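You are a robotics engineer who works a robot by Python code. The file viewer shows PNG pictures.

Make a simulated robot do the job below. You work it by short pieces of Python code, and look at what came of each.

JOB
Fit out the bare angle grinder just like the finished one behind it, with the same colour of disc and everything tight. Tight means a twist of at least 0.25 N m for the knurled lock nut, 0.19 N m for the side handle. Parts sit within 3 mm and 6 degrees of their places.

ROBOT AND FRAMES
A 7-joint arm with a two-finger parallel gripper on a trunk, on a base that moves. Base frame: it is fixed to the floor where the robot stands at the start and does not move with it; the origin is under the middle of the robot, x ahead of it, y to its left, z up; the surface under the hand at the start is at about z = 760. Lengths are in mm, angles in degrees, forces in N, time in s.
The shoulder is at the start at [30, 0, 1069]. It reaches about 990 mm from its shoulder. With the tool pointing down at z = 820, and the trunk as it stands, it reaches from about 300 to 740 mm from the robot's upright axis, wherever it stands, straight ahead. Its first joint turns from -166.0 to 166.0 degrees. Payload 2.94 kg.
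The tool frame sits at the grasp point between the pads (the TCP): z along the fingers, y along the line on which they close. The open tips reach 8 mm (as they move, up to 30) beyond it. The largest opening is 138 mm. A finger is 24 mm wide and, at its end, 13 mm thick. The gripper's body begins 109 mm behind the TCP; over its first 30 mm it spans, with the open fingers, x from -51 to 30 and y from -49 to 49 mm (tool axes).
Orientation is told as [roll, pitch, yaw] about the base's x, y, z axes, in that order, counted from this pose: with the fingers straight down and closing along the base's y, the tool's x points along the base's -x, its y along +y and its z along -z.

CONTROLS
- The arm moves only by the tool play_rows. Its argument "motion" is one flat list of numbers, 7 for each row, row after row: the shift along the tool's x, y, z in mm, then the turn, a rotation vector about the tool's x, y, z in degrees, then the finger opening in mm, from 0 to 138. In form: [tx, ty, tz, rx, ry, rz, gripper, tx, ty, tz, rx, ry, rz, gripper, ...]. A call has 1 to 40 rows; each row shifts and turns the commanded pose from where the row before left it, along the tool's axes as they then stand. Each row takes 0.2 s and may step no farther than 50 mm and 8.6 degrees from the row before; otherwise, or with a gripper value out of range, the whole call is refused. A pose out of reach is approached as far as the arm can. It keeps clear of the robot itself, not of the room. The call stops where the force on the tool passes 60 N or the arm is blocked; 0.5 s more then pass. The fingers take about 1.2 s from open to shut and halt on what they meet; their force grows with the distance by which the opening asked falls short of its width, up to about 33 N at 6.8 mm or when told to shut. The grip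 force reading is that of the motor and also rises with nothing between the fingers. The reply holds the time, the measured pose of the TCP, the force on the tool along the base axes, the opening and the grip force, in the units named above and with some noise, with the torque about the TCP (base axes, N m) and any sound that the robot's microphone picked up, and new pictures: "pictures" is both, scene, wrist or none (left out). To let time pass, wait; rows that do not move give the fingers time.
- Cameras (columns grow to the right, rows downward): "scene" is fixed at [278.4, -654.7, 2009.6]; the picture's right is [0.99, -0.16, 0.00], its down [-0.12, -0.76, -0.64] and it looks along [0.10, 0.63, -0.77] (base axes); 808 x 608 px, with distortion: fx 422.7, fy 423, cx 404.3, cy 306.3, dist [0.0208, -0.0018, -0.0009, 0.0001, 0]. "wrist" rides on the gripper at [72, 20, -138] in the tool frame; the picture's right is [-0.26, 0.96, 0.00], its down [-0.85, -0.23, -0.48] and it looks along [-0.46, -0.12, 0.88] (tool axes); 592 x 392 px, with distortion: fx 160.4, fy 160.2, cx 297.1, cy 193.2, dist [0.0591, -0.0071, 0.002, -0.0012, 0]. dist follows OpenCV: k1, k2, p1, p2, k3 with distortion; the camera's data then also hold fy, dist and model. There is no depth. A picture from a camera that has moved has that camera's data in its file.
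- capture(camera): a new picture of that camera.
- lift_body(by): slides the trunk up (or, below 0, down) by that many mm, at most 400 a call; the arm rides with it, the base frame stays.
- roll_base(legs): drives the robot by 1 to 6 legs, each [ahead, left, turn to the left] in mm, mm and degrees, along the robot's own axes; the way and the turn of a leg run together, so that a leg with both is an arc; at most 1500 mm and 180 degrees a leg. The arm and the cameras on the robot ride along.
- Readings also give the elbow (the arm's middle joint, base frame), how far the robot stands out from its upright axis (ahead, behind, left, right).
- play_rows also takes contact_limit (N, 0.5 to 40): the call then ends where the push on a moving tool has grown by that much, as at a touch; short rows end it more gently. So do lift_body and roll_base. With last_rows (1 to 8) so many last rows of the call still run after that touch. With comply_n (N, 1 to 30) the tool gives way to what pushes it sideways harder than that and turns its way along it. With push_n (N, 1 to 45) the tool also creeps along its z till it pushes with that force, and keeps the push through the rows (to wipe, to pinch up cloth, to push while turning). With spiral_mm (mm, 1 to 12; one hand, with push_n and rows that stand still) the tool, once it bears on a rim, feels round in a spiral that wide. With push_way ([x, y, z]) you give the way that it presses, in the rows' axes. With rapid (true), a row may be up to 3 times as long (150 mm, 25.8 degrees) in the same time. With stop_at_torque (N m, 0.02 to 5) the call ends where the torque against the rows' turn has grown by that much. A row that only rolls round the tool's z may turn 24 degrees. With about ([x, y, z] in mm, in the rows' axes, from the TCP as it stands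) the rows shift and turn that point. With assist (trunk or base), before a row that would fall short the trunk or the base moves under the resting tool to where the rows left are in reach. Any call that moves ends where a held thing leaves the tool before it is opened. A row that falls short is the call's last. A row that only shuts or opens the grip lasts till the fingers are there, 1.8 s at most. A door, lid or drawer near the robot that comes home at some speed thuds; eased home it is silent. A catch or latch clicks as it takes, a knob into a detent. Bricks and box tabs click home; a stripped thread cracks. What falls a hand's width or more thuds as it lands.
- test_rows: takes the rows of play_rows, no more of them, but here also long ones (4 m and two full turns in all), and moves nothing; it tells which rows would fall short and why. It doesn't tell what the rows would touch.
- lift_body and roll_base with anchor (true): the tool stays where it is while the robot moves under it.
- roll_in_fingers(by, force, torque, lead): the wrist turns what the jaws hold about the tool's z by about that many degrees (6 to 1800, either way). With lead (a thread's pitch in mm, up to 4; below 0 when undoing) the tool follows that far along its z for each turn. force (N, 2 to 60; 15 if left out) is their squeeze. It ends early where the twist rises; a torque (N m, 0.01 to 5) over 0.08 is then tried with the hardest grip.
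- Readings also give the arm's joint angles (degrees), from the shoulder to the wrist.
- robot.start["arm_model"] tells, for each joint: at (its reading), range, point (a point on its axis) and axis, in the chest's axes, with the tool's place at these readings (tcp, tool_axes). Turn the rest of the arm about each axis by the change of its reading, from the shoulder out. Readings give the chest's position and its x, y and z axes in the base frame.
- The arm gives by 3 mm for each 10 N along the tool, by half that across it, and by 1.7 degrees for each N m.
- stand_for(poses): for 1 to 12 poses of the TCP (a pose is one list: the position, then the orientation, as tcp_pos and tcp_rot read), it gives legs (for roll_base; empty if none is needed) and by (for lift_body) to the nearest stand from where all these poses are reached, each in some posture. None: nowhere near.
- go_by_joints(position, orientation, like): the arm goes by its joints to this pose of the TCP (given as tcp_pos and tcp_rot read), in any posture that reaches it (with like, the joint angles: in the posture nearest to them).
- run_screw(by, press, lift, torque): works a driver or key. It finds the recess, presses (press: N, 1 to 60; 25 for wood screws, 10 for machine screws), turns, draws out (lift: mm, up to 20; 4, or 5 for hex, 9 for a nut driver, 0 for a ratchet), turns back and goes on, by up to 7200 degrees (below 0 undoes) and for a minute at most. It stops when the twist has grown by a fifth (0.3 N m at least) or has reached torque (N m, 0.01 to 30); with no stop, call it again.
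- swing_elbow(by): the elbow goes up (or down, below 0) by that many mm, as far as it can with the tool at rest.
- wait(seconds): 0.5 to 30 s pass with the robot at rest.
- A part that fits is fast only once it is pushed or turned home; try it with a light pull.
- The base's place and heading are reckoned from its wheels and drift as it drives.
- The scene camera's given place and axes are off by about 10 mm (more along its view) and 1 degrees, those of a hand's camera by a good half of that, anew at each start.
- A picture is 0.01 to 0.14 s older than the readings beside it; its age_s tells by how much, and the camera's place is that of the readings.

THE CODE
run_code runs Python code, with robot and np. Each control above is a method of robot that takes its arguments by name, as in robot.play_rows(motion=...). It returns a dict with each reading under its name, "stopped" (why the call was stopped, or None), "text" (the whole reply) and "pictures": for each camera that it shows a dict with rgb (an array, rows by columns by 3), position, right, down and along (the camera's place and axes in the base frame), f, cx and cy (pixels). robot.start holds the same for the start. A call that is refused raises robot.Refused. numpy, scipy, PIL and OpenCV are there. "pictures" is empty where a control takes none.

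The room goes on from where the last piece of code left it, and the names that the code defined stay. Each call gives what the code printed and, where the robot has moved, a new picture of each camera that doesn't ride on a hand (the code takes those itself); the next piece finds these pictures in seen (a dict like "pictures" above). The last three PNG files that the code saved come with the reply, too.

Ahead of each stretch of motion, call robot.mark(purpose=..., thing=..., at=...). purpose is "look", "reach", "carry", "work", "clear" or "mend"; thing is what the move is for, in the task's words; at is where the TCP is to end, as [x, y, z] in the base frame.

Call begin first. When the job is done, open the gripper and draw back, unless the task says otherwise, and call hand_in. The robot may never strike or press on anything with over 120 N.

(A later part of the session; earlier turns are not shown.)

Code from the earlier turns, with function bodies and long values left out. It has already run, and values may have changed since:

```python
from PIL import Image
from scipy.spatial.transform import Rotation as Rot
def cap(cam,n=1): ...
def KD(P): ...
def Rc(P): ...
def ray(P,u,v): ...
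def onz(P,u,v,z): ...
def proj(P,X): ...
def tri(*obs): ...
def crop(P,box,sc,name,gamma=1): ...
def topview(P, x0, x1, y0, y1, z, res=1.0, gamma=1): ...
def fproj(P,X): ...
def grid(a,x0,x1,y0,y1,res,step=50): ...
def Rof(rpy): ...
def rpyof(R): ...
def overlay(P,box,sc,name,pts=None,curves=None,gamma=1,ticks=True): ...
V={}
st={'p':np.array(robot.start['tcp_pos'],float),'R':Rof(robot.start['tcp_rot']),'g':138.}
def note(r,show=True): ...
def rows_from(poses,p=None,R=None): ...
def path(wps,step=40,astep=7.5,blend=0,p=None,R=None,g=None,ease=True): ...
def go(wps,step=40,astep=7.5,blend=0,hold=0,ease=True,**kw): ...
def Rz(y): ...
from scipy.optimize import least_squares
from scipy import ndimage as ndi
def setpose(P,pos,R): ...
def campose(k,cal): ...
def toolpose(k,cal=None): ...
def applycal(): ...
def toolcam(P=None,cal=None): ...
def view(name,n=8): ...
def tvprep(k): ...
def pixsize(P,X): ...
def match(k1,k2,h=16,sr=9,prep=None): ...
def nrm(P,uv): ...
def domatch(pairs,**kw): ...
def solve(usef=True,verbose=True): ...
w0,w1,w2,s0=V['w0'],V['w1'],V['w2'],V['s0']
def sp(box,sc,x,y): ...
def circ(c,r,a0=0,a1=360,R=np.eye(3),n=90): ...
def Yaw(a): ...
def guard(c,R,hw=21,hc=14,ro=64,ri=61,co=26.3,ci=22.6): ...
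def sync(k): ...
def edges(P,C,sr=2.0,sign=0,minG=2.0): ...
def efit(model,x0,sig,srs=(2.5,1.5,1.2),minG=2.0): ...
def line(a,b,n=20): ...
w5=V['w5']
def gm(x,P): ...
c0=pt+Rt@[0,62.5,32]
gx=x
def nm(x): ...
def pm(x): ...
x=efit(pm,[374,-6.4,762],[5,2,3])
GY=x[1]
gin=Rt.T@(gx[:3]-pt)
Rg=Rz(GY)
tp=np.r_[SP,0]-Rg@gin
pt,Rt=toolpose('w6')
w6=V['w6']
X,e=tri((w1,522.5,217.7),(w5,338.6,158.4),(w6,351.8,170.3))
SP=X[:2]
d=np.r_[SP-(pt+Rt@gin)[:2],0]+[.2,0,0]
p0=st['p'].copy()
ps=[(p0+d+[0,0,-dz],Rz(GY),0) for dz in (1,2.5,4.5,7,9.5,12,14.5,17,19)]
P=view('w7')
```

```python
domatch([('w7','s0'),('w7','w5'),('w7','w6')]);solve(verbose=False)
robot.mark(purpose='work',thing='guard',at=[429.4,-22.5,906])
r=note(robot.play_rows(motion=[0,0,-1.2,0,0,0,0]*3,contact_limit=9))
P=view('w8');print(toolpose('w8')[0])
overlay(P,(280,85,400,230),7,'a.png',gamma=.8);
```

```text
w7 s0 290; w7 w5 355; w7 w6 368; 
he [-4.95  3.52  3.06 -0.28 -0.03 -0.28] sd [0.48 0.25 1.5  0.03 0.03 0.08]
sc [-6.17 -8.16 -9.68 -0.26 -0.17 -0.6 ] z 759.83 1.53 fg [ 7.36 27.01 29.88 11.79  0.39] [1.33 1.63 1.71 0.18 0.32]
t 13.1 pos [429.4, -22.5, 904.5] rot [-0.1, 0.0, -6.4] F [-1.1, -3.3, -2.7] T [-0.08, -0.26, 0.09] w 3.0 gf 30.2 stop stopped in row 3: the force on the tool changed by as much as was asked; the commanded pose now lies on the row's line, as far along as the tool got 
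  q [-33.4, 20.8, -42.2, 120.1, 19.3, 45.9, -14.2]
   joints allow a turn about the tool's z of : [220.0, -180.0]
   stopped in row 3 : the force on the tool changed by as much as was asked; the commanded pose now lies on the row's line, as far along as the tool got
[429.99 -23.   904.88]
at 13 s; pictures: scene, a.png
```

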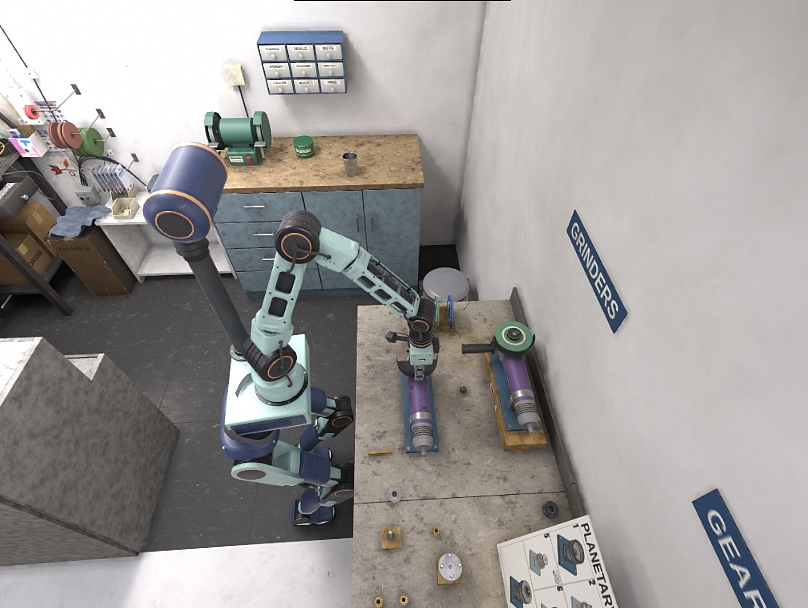

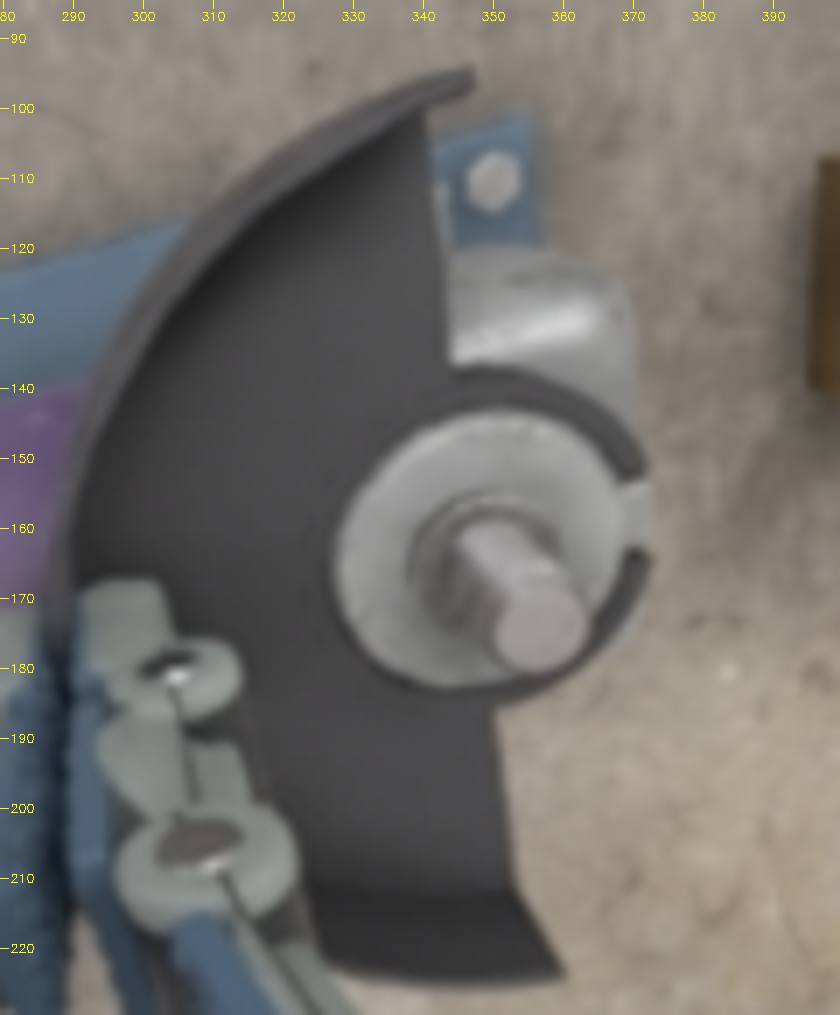

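```python
w3,w4,w7=V['w3'],V['w4'],V['w7']
def nm(x):
    cx,cy,zt,zn,zb,rs,rn=x
    return [(w1,circ([cx,cy,zt],rs,-40,130,n=20)),(w6,circ([cx,cy,zt],rs,-110,90,n=25)),(w7,circ([cx,cy,zt],rs,-110,90,n=25)),(w1,circ([cx,cy,zn],rn,115,340,n=40)),(w7,circ([cx,cy,zn],rn,110,380,n=60)),(w1,circ([cx,cy,zb],rn,160,290,n=30)),(s0,circ([cx,cy,zn],rn,210,330,n=15))]
nx=efit(nm,[435.4,39,902.4,872.5,859,5.9,21.8],[3,3,3,3,3,1,1],srs=(1.5,1.2));SP=nx[:2]
print('from guard',toolpose('w7')[0]+toolpose('w7')[1]@gin)
def around(P,X,h,sc,**kw):
    u,v=np.round(fproj(P,X)[0]).astype(int);return overlay(P,(u-h,v-h,u+h,v+h),sc,'/tmp/t.png',**kw)
F0=[309.2,-313,768]
Image.fromarray(np.hstack([around(P,F0,25,12,gamma=1.6) for P in (w2,w3,w7)])).save('a.png')
```

```text
fit [436.22  39.43 902.36 872.46 858.92   5.88  21.55] sd [0.14 0.12 0.26 0.23 0.24 0.12 0.1 ] n 212 med 0.11
from guard [435.88  38.91 872.86]
at 13 s; pictures: t.png, a.png
```

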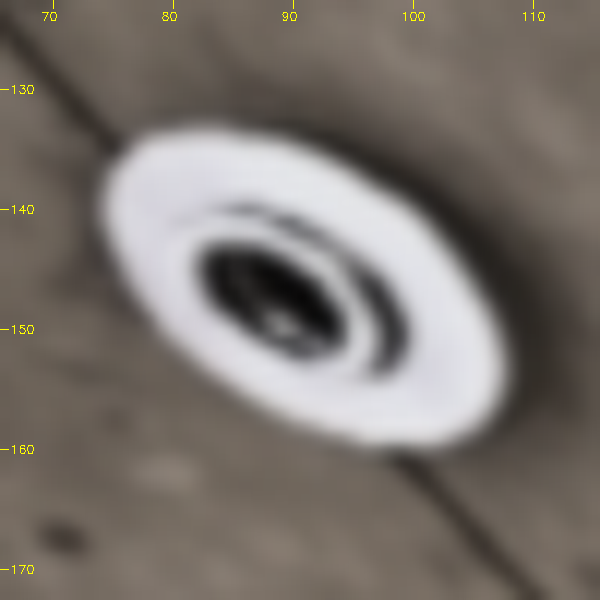

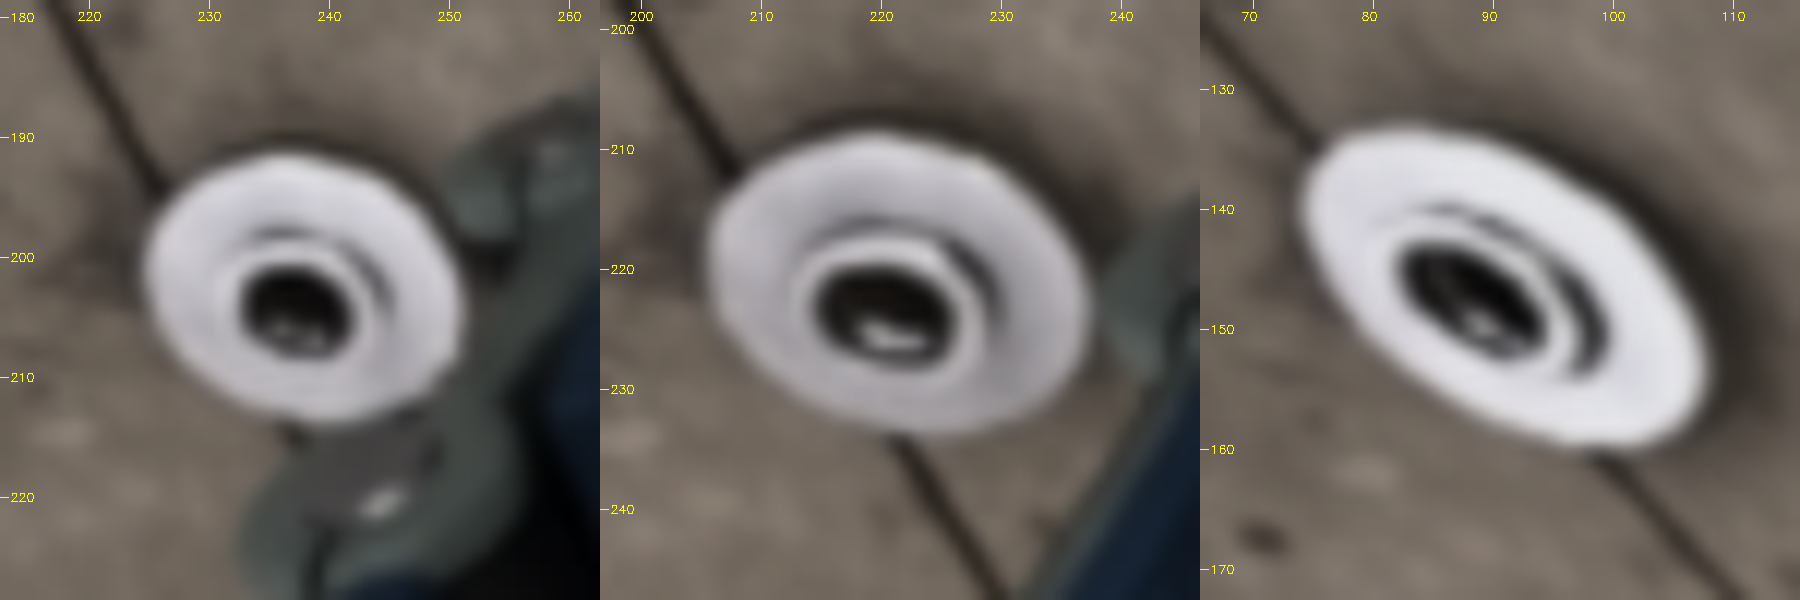

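```python
_ov=overlay
def crop(P,box,sc,name,gamma=1):
    a=np.clip(np.asarray(P['rgb']),0,255); a=255*(a/255)**gamma
    im=Image.fromarray(a.astype(np.uint8)).crop(box)
    return im.resize((int(im.width*sc),int(im.height*sc)),Image.BICUBIC)
def around(P,X,h,sc,**kw):
    u,v=np.round(fproj(P,X)[0]).astype(int);return overlay(P,(u-h,v-h,u+h,v+h),sc,'/tmp/t.bmp',**kw)
def fm(x):
    cx,cy,z1,z2,ro,ri=x
    return [(P,circ([cx,cy,z1],ro,n=40)) for P in (w0,w2,w3,w4,w5,w6,w7)]+[(P,circ([cx,cy,z2],ri,n=20)) for P in (w2,w3,w4,w5,w6,w7)]
fx=efit(fm,[309.2,-313,767,769,20.5,7.2],[3,3,3,3,1,1])
def dm(x,Ps):
    R=Yaw(x[3])@Rot.from_euler('y',-90+x[4],degrees=True).as_matrix()  # disc z = normal to -x ; disc x = up
    return sum([[(P,circ(x[:3],x[5],-60,60,R,30)),(P,circ(x[:3],x[6],0,360,R,50)),(P,circ(x[:3],x[7],0,360,R,50))] for P in Ps],[])
Xg,e=tri((w5,478,158),(w0,*sp((400,140),7,775,482)));print(Xg,e)
overlay(w5,(410,100,570,220),8,'a.png');
overlay(w7,(420,100,592,240),8,'b.png');
Image.fromarray(np.hstack([around(P,[725,-425,768],16,16,gamma=.6) for P in (s0,w0,w5)])).save('c.png')
```

```text
fit [ 308.48 -313.01  766.47  770.77   20.4     6.92] sd [0.08 0.18 0.19 0.21 0.07 0.1 ] n 400 med 0.1
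[547.22 260.01 826.04] [1.1, 1.1]
at 13 s; pictures: a.png, b.png, c.png
```

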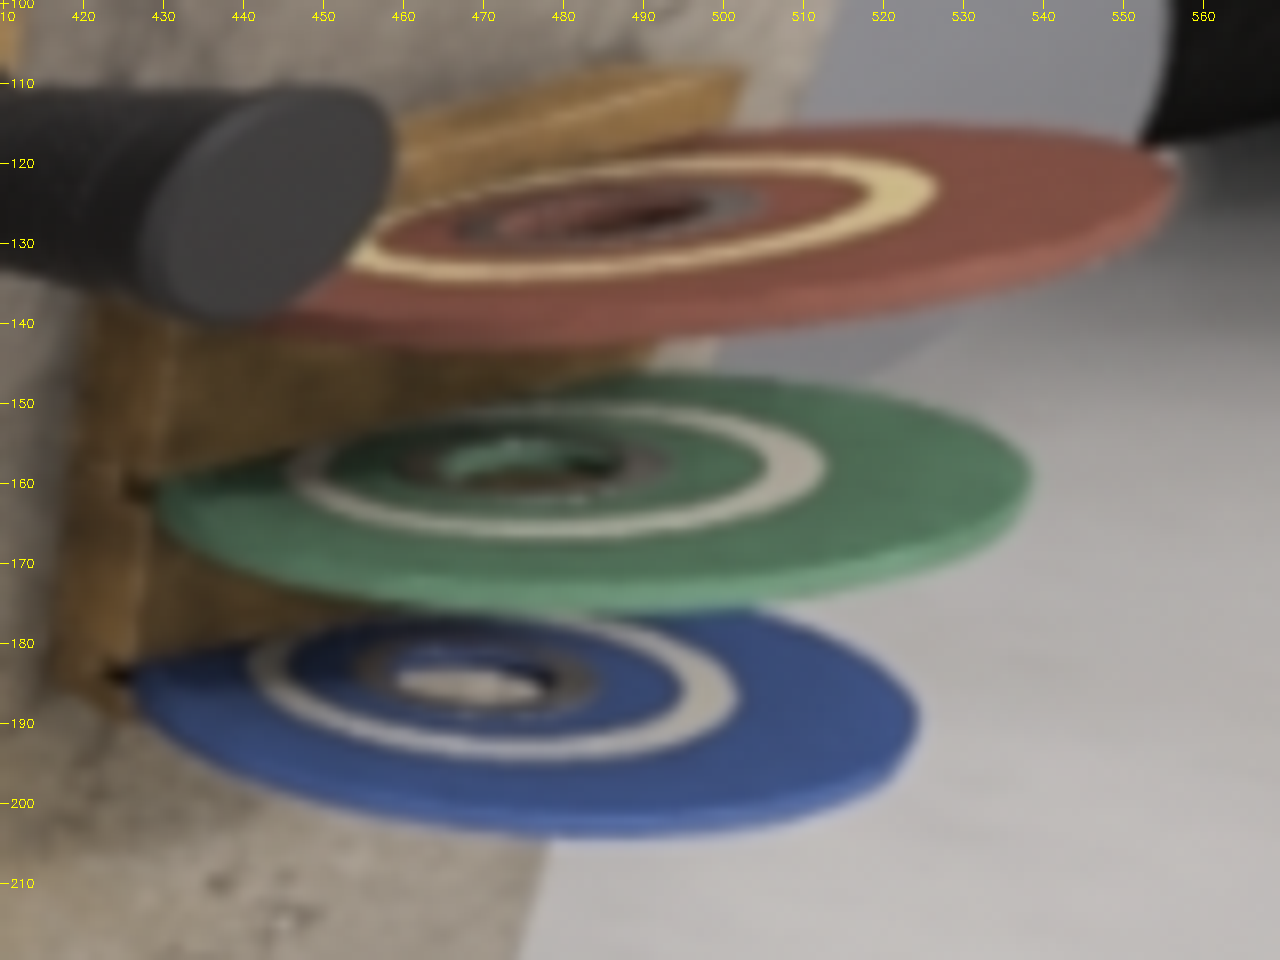

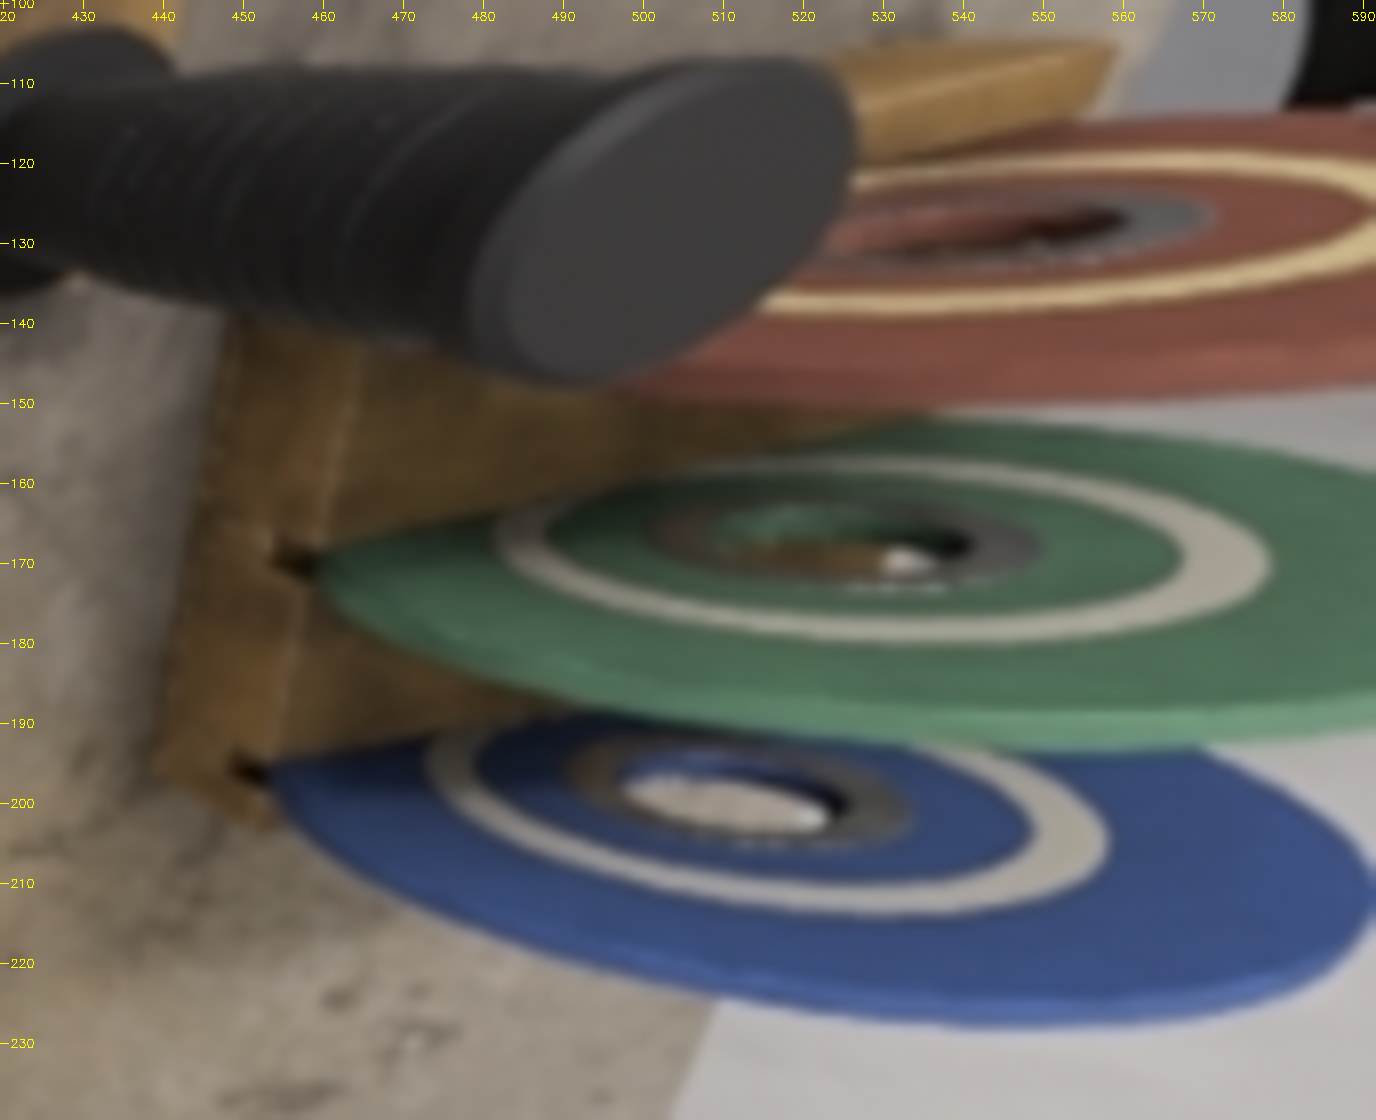

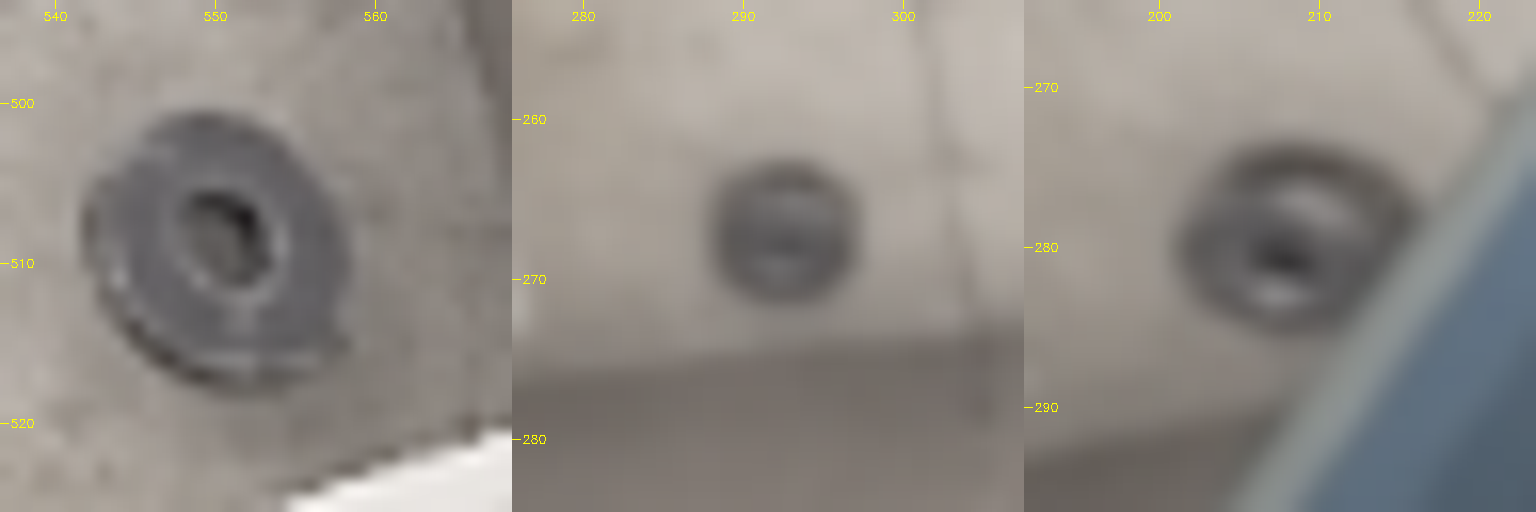

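```python
sync('w7')
robot.mark(purpose='clear',thing='guard',at=[429,-23,942])
p0=st['p'].copy()
r=note(robot.play_rows(motion=rows_from([(p0,st['R'],18)])));st['g']=18;sync('w7')
robot.mark(purpose='reach',thing='inner flange',at=[308.5,-313,791])
go([([429,-23,948],None,18),([335,-235,915],None,56),([308.5,-313,860],None,56),([308.5,-313,803],Rz(GY),56)],step=38,blend=22)
P=view('w9')
domatch([('w9','s0'),('w9','w2'),('w9','w5')]);solve(verbose=False);pt,Rt=toolpose('w9');print(pt,rpyof(Rt))
overlay(P,(230,120,350,230),9,'a.png',curves=[circ([fx[0],fx[1],fx[2]],fx[4]),circ([fx[0],fx[1],fx[3]],fx[5])]);
```

```text
t 13.7 pos [430.3, -20.9, 904.6] rot [-0.1, 0.0, -6.4] F [-0.5, -0.2, -0.2] T [-0.03, 0.01, 0.02] w 18.0 gf 0.2 stop None 
  q [-33.4, 20.9, -42.2, 119.9, 19.3, 46.0, -14.1]
   mean force : [-0.07, -1.19, -1.0]
   joints allow a turn about the tool's z of : [220.0, -180.0]
t 16.8 pos [306.4, -308.2, 802.2] rot [0.3, 0.1, -6.7] F [-0.6, 0.6, 0.7] T [0.0, -0.01, -0.01] w 55.1 gf 0.0 stop None 
  q [18.2, 36.1, -35.6, 119.5, 36.0, 35.7, -72.2]
   joints allow a turn about the tool's z of : [270.0, -190.0]
w9 s0 100; w9 w2 70; w9 w5 98; 
he [-4.96  3.54  3.08 -0.27 -0.04 -0.27] sd [0.48 0.25 1.5  0.03 0.03 0.07]
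sc [ -6.21  -7.66 -10.44  -0.26  -0.17  -0.6 ] z 760.06 1.53 fg [ 7.33 26.96 29.82 11.78  0.38] [1.33 1.63 1.71 0.18 0.32]
[ 308.61 -308.    803.04] [ 0.24  0.18 -6.6 ]
at 17 s; pictures: scene, a.png
```

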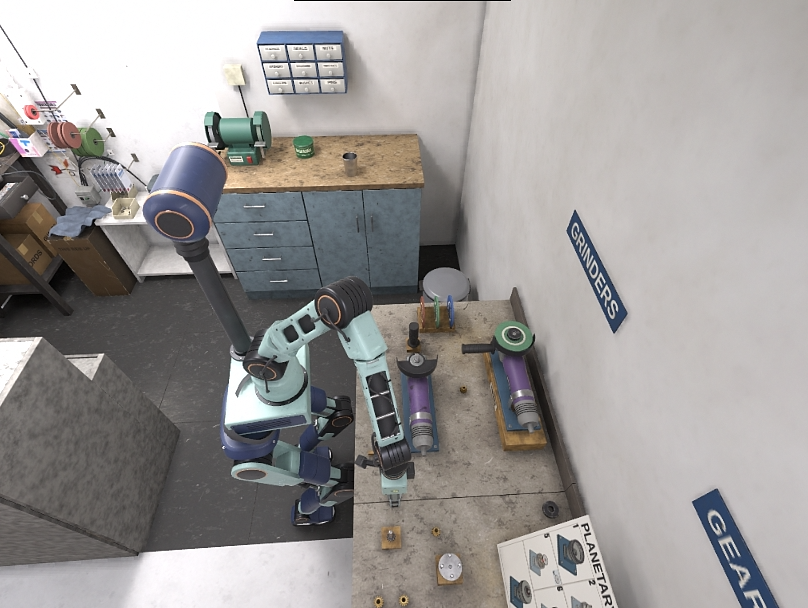

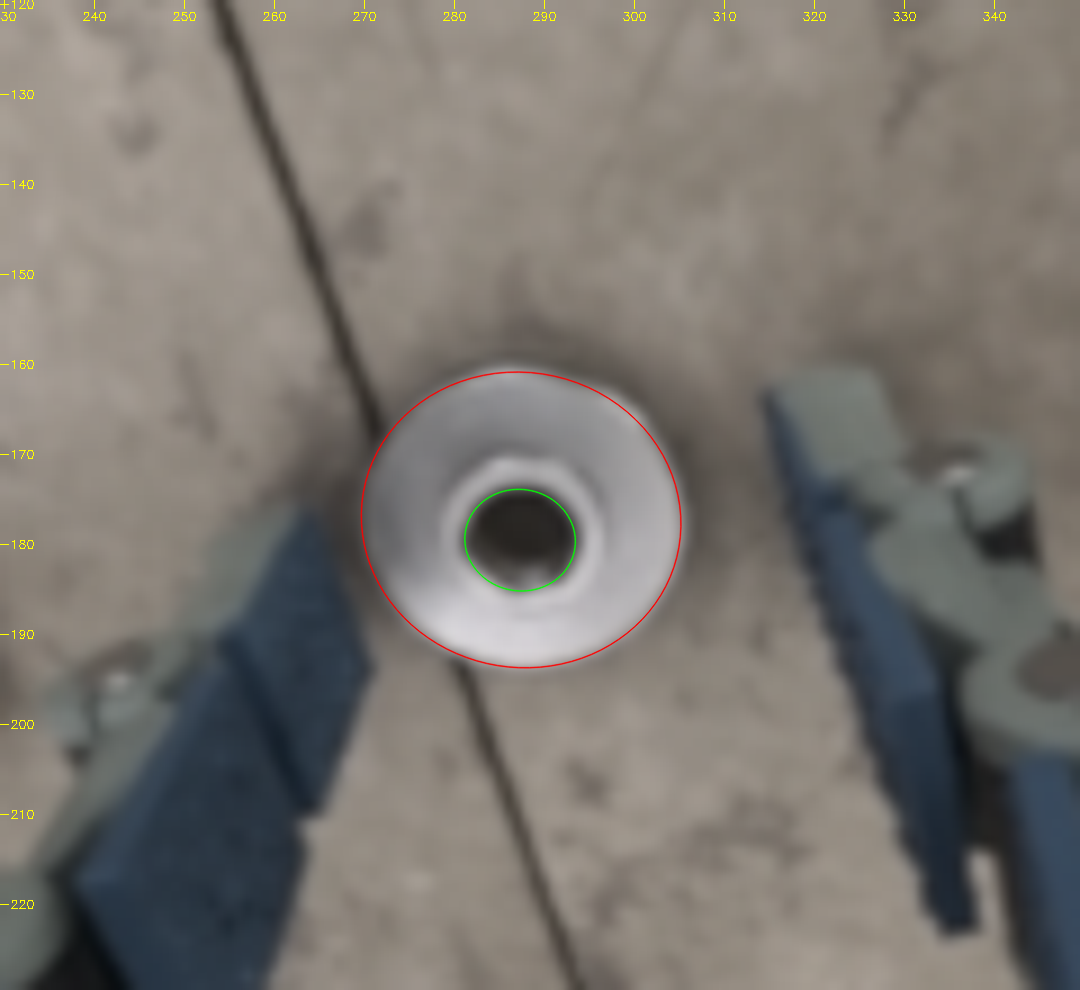

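```python
def loc(name,refs,n=8):
    P=view(name,n);domatch([(name,k) for k in refs]);solve(verbose=False);pt,Rt=toolpose(name);print('TOOL',pt,rpyof(Rt));sync(name);return P,pt,Rt
sync('w9')
go([([308.5,-312.6,797],None,54),([308.5,-312.8,791.2],Rz(GY),52)],step=8,blend=4)
P,pt,Rt=loc('w10',['w9','w2','s0'])
overlay(P,(230,120,350,230),9,'a.png',curves=[circ([fx[0],fx[1],fx[2]],fx[4]),circ([fx[0],fx[1],fx[3]],fx[5])]);
```

```text
t 17.9 pos [309.0, -315.0, 791.2] rot [-0.1, -0.1, -6.4] F [0.4, -0.3, 0.9] T [-0.01, -0.03, 0.0] w 51.6 gf 0.1 stop None 
  q [19.5, 38.2, -34.9, 118.8, 38.6, 34.6, -75.1]
   joints allow a turn about the tool's z of : [270.0, -180.0]
w10 w9 105; w10 w2 63; w10 s0 86; 
he [-4.97  3.52  3.06 -0.28 -0.03 -0.27] sd [0.48 0.24 1.5  0.03 0.03 0.07]
sc [ -6.17  -7.61 -10.53  -0.26  -0.17  -0.59] z 760.06 1.52 fg [ 7.33 26.96 29.82 11.78  0.38] [1.33 1.63 1.71 0.18 0.32]
TOOL [ 308.58 -314.87  790.64] [ 0.04 -0.14 -6.38]
at 18 s; pictures: scene, a.png
```

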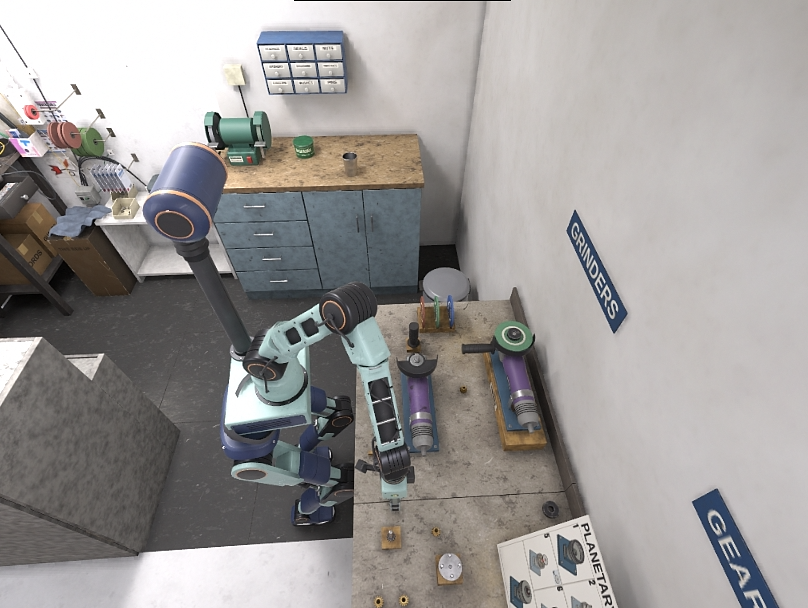

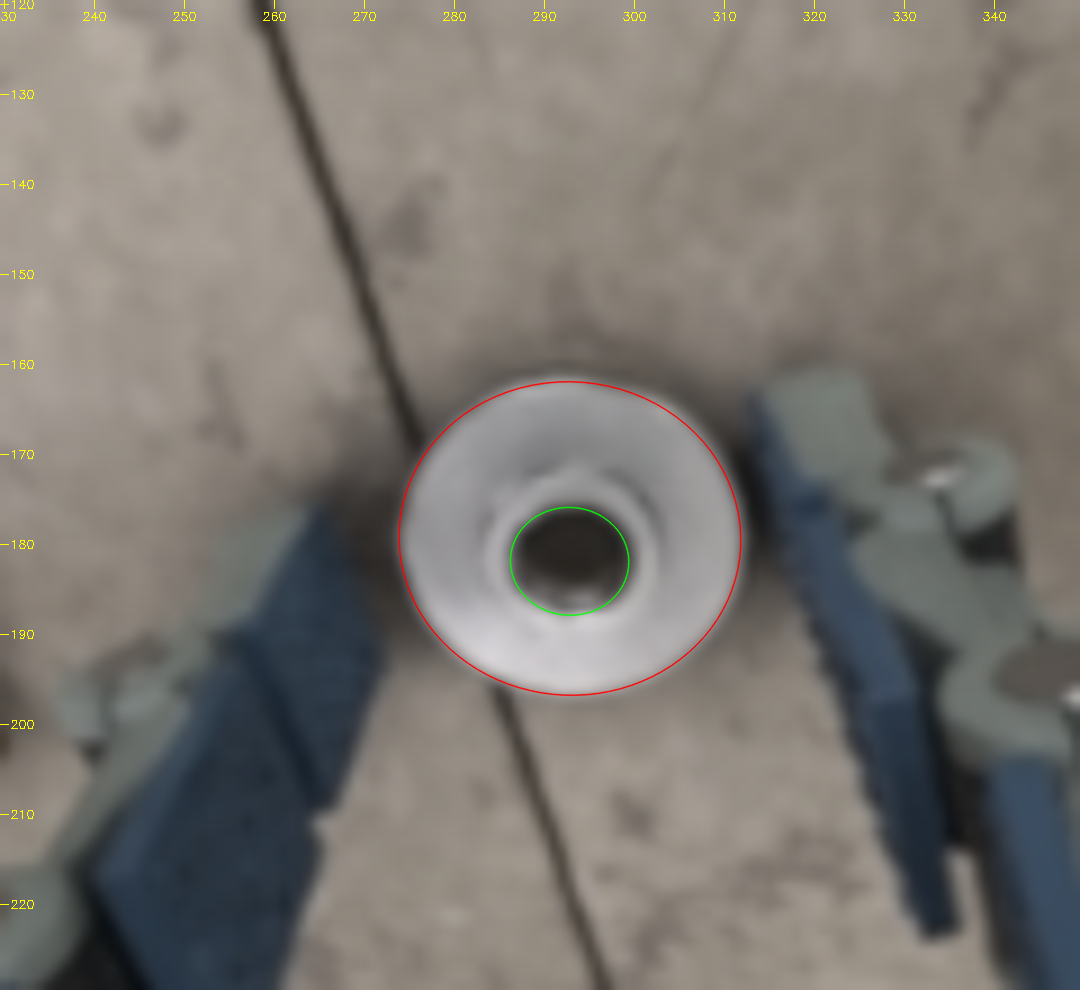

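```python
def grip(w,**kw):
    p,R=st['p'].copy(),st['R'].copy()
    r=note(robot.play_rows(motion=[0,0,0,0,0,0,w],**kw));st['g']=w;st['p'],st['R']=p,R;return r
def go(wps,step=40,astep=7.5,blend=0,hold=0,ease=True,**kw):
    ps=path(wps,step,astep,blend,ease=ease); ps+= [ps[-1]]*hold
    return play(ps,**kw)
def play(ps,**kw):
    assert len(ps)<=40,len(ps)
    r=note(robot.play_rows(motion=rows_from(ps),**kw)); st['g']=ps[-1][2]
    if r['stopped'] is None and 'push_n' not in kw: st['p'],st['R']=np.array(ps[-1][0],float),ps[-1][1]
    return r
def loc(name,refs,n=8):
    P=view(name,n);domatch([(name,k) for k in refs]);solve(verbose=False);pt,Rt=toolpose(name);print('TOOL',pt,rpyof(Rt),'cmd',st['p'],rpyof(st['R']));return P,pt,Rt
def chain(*segs):
    ps=[];p=R=g=None
    for wps,kw in segs:
        ps+=path(wps,p=p,R=R,g=g,**kw);p,R,g=ps[-1]
    return ps
r=grip(35)
if 37<r['grip_width']<43:
    robot.mark(purpose='carry',thing='inner flange',at=[436.1,39.2,905])
    SP=np.array([436.1,39.2])
    play(chain(([([308.6,-314,870],None,35),([385,-110,955],None,35),([*SP,952],Rz(GY),35)],dict(step=40,blend=50)),([([*SP,938],None,35)],dict(step=8))))
    P,pt,Rt=loc('w11',['w5','w6','s0'])
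    overlay(P,(230,120,350,230),9,'a.png',curves=[circ([*SP,902.4],5.9),circ([*SP,872.5],21.6)]);
    overlay(P,(0,0,592,392),2.5,'b.png');
```

```text
t 19.0 pos [309.0, -315.1, 791.2] rot [-0.1, -0.1, -6.4] F [0.0, 0.6, -0.3] T [-0.02, 0.02, 0.0] w 40.4 gf 19.6 stop None 
  q [19.5, 38.2, -34.9, 118.8, 38.6, 34.6, -75.1]
   mean force : [0.0, -0.01, -0.07]
   joints allow a turn about the tool's z of : [270.0, -180.0]
t 22.7 pos [434.9, 36.3, 938.6] rot [-0.1, -0.1, -6.4] F [0.6, 0.1, -1.0] T [-0.05, 0.01, -0.02] w 40.4 gf 19.6 stop None 
  q [-41.5, 17.4, -41.6, 116.8, 14.8, 50.9, -1.9]
   joints allow a turn about the tool's z of : [220.0, -180.0]
w11 w5 374; w11 w6 350; w11 s0 314; 
he [-4.95  3.45  3.06 -0.29 -0.03 -0.31] sd [0.48 0.24 1.5  0.03 0.03 0.06]
sc [ -5.83  -7.66 -10.46  -0.26  -0.17  -0.55] z 760.02 1.52 fg [ 7.33 26.93 29.8  11.79  0.38] [1.33 1.63 1.71 0.18 0.32]
TOOL [434.8   36.88 938.63] [ 0.08 -0.09 -6.41] cmd [436.1  39.2 938. ] [ 0.    0.   -6.44]
at 23 s; pictures: scene, a.png, b.png
```

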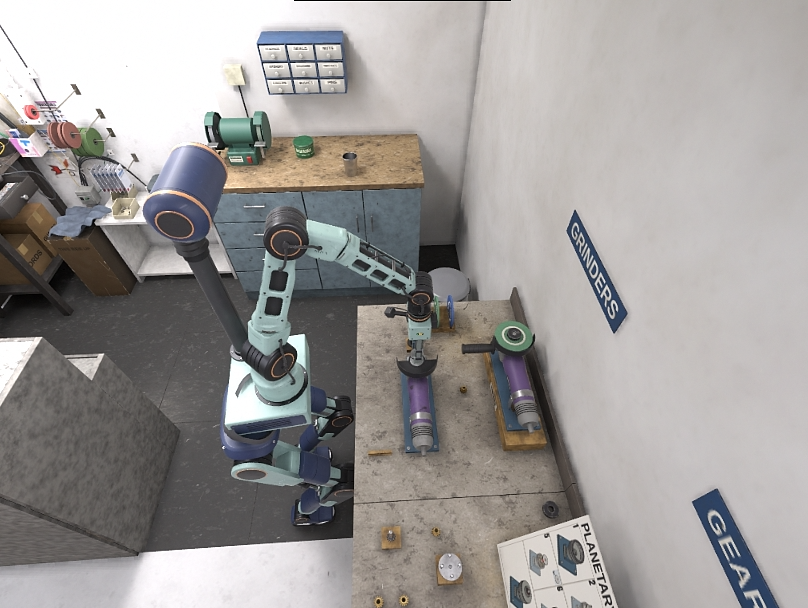

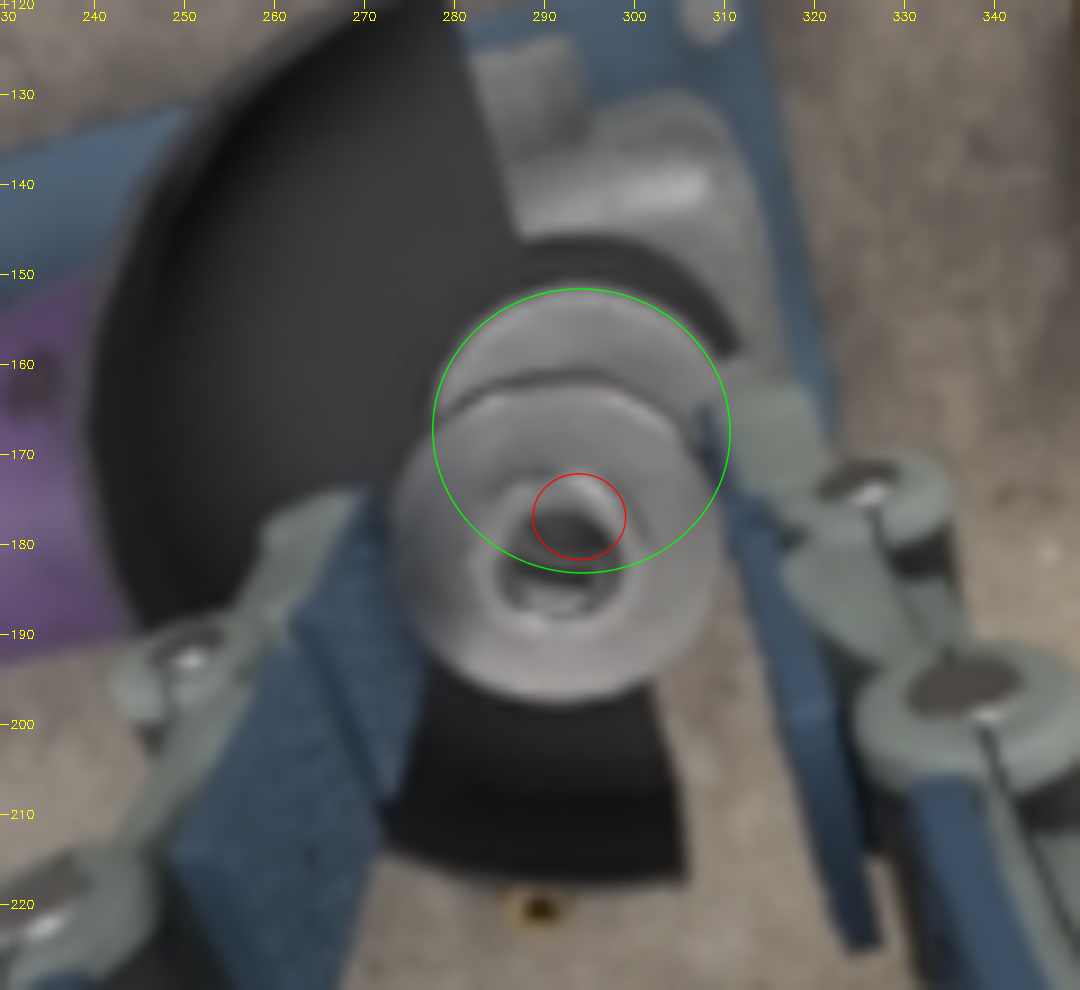

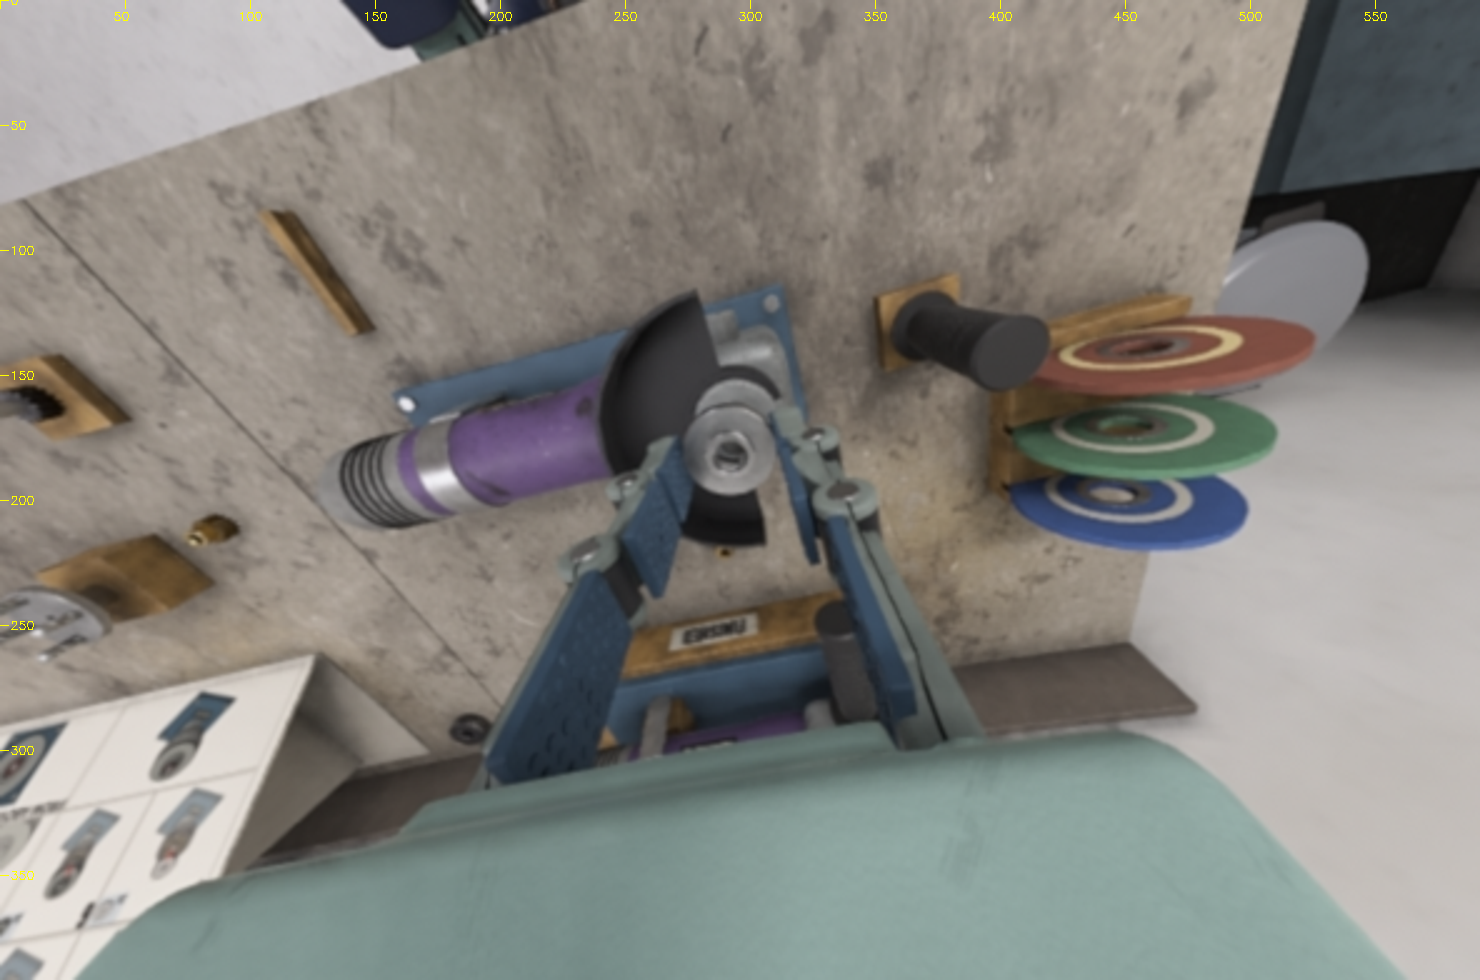

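```python
w11=V['w11'];w10=V['w10'];w9=V['w9']
def fm(x):
    cx,cy,z1,ro=x
    return [(P,circ([cx,cy,z1],ro,n=40)) for P in (w2,w3,w4,w5,w9,w10)]
f2=efit(fm,[308.5,-313,766.5,20.5],[3,3,3,1]);p10,R10=toolpose('w10');fin=R10.T@(f2[:3]-p10);print('before grip',fin)
c=pt+Rt@[fin[0],0,fin[2]]
x=efit(lambda x:[(w11,circ([x[0],x[1],c[2]],f2[3],-70,70,n=30)),(w11,circ([x[0],x[1],c[2]],f2[3],135,230,n=30),-1)],c[:2],[2,2],srs=(1.2,1.2))
fin2=Rt.T@(np.r_[x,c[2]]-pt);print('in hand',fin2)
x=efit(lambda x:[(w11,circ([x[0],x[1],872.5],21.55,110,250,n=30)),(w11,circ([x[0],x[1],872.5],26.4,105,170,n=20))],SP,[2,2],srs=(1.2,1.2))
d=np.r_[SP-c[:2],-3];print(d)
go([(st['p']+d*[.85,.85,1],None,35)],step=2.5,ease=False)
P,pt,Rt=loc('w12',['w11','w6','s0']);print('flange',pt+Rt@[fin[0],0,fin[2]+6.5])
```

```text
fit [ 308.4  -312.6   766.66   20.38] sd [0.12 0.14 0.23 0.07] n 240 med 0.1
before grip [ 0.55  2.19 23.94]
fit [434.54  36.69] sd [0.2  0.26] n 32 med 0.1
in hand [ 0.27 -0.26 23.94]
fit [435.7   39.61] sd [0.19 0.24] n 37 med 0.13
[ 1.81  2.23 -3.  ]
t 23.5 pos [437.8, 39.7, 934.7] rot [-0.1, 0.0, -6.4] F [-1.1, -0.1, -0.3] T [0.01, -0.02, 0.0] w 40.4 gf 19.5 stop None 
  q [-41.2, 18.2, -41.2, 116.5, 15.4, 50.6, -2.1]
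   joints allow a turn about the tool's z of : [220.0, -180.0]
w12 w11 402; w12 w6 352; w12 s0 309; 
he [-4.97  3.45  3.06 -0.3  -0.03 -0.29] sd [0.48 0.24 1.5  0.02 0.03 0.06]
sc [ -6.03  -7.48 -11.06  -0.26  -0.17  -0.57] z 760.22 1.52 fg [ 7.34 26.96 29.82 11.78  0.38] [1.33 1.63 1.71 0.18 0.32]
TOOL [437.52  38.61 935.04] [ 0.03 -0.07 -6.41] cmd [437.64  41.09 935.  ] [ 0.    0.   -6.44]
flange [437.01  38.68 904.59]
at 23 s; pictures: scene
```

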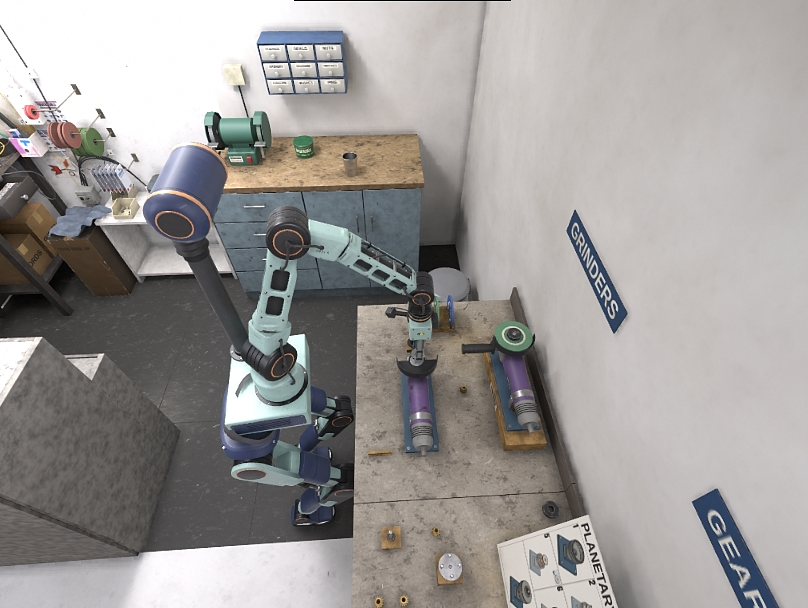

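```python
p0=st['p']+[-.9,.8,0]
r=play([(p0+[0,0,-dz],Rz(GY),35) for dz in (.7,1.7,3,4.5,6.5,10,14,18,22,25,27.5,29.5,31.5,33.5)],contact_limit=4)
P,pt,Rt=loc('w13',['w11','w7','s0']);print('flange bottom',pt+Rt@[fin[0],0,fin[2]+6.5])
overlay(P,(230,120,350,230),9,'a.png');
```

```text
t 25.1 pos [436.6, 39.7, 931.5] rot [-0.2, -0.1, -6.5] F [-0.1, -1.6, 0.4] T [-0.06, 0.01, 0.02] w 40.4 gf 19.7 stop stopped in row 6: the force on the tool changed by as much as was asked; the commanded pose now lies on the row's line, as far along as the tool got 
  q [-41.3, 18.4, -41.0, 116.9, 15.5, 50.1, -1.9]
   joints allow a turn about the tool's z of : [220.0, -180.0]
   stopped in row 6 : the force on the tool changed by as much as was asked; the commanded pose now lies on the row's line, as far along as the tool got
w13 w11 394; w13 w7 343; w13 s0 305; 
he [-4.96  3.45  3.06 -0.3  -0.03 -0.28] sd [0.48 0.23 1.5  0.02 0.02 0.05]
sc [ -6.17  -7.47 -11.13  -0.26  -0.17  -0.59] z 760.3 1.52 fg [ 7.34 26.96 29.83 11.78  0.38] [1.33 1.63 1.71 0.18 0.32]
TOOL [436.38  39.59 931.9 ] [-0.1  -0.09 -6.43] cmd [436.6  39.7 931.5] [-0.2 -0.1 -6.5]
flange bottom [435.87  39.59 901.46]
at 25 s; pictures: scene, a.png
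```

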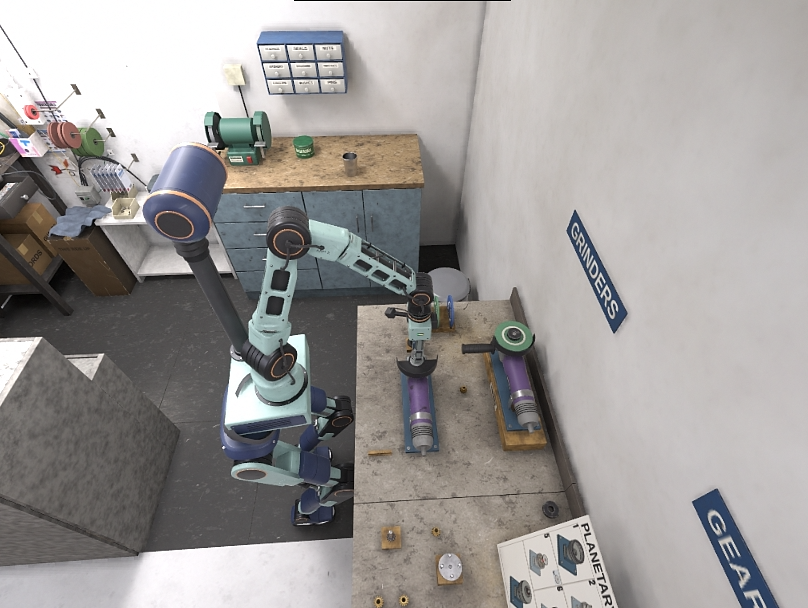

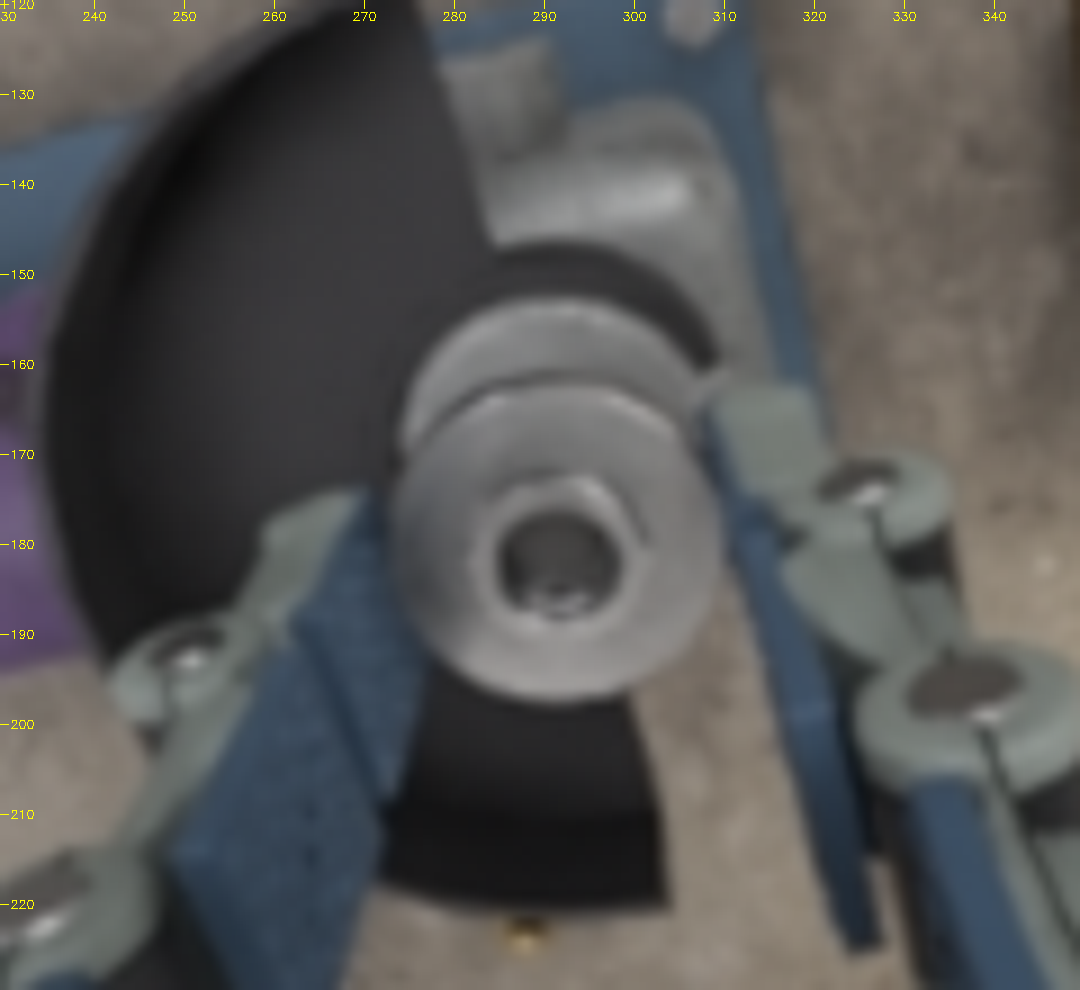

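```python
sync('w13');p0=st['p']+[0,-.7,0];Rk=st['R']
r=play([(p0+[0,0,-dz],Rk,35) for dz in (.3,1.3,2.6,4.2,6.5,10,14,18,22,25,27,29,31)],contact_limit=6)
P,pt,Rt=loc('w14',['w11','w7','s0']);print('flange bottom',pt+Rt@[fin[0],0,fin[2]+6.5])
overlay(P,(230,120,350,230),9,'a.png');
```

```text
t 26.7 pos [437.4, 40.0, 929.6] rot [-0.3, -0.1, -6.4] F [0.6, -1.6, 0.4] T [-0.08, 0.02, 0.01] w 39.5 gf 18.1 stop stopped in row 6: the force on the tool changed by as much as was asked; the commanded pose now lies on the row's line, as far along as the tool got 
  q [-41.1, 18.7, -40.8, 116.8, 15.5, 49.9, -1.9]
   joints allow a turn about the tool's z of : [220.0, -180.0]
   stopped in row 6 : the force on the tool changed by as much as was asked; the commanded pose now lies on the row's line, as far along as the tool got
w14 w11 389; w14 w7 341; w14 s0 301; 
he [-4.97  3.51  3.05 -0.3  -0.03 -0.25] sd [0.48 0.23 1.5  0.02 0.02 0.05]
sc [ -6.45  -7.48 -11.04  -0.25  -0.18  -0.62] z 760.36 1.51 fg [ 7.32 26.98 29.84 11.78  0.39] [1.33 1.63 1.71 0.18 0.32]
TOOL [437.79  39.25 930.68] [-0.24 -0.1  -6.38] cmd [437.4  40.  929.6] [-0.3 -0.1 -6.4]
flange bottom [437.28  39.18 900.24]
at 27 s; pictures: scene, a.png
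```

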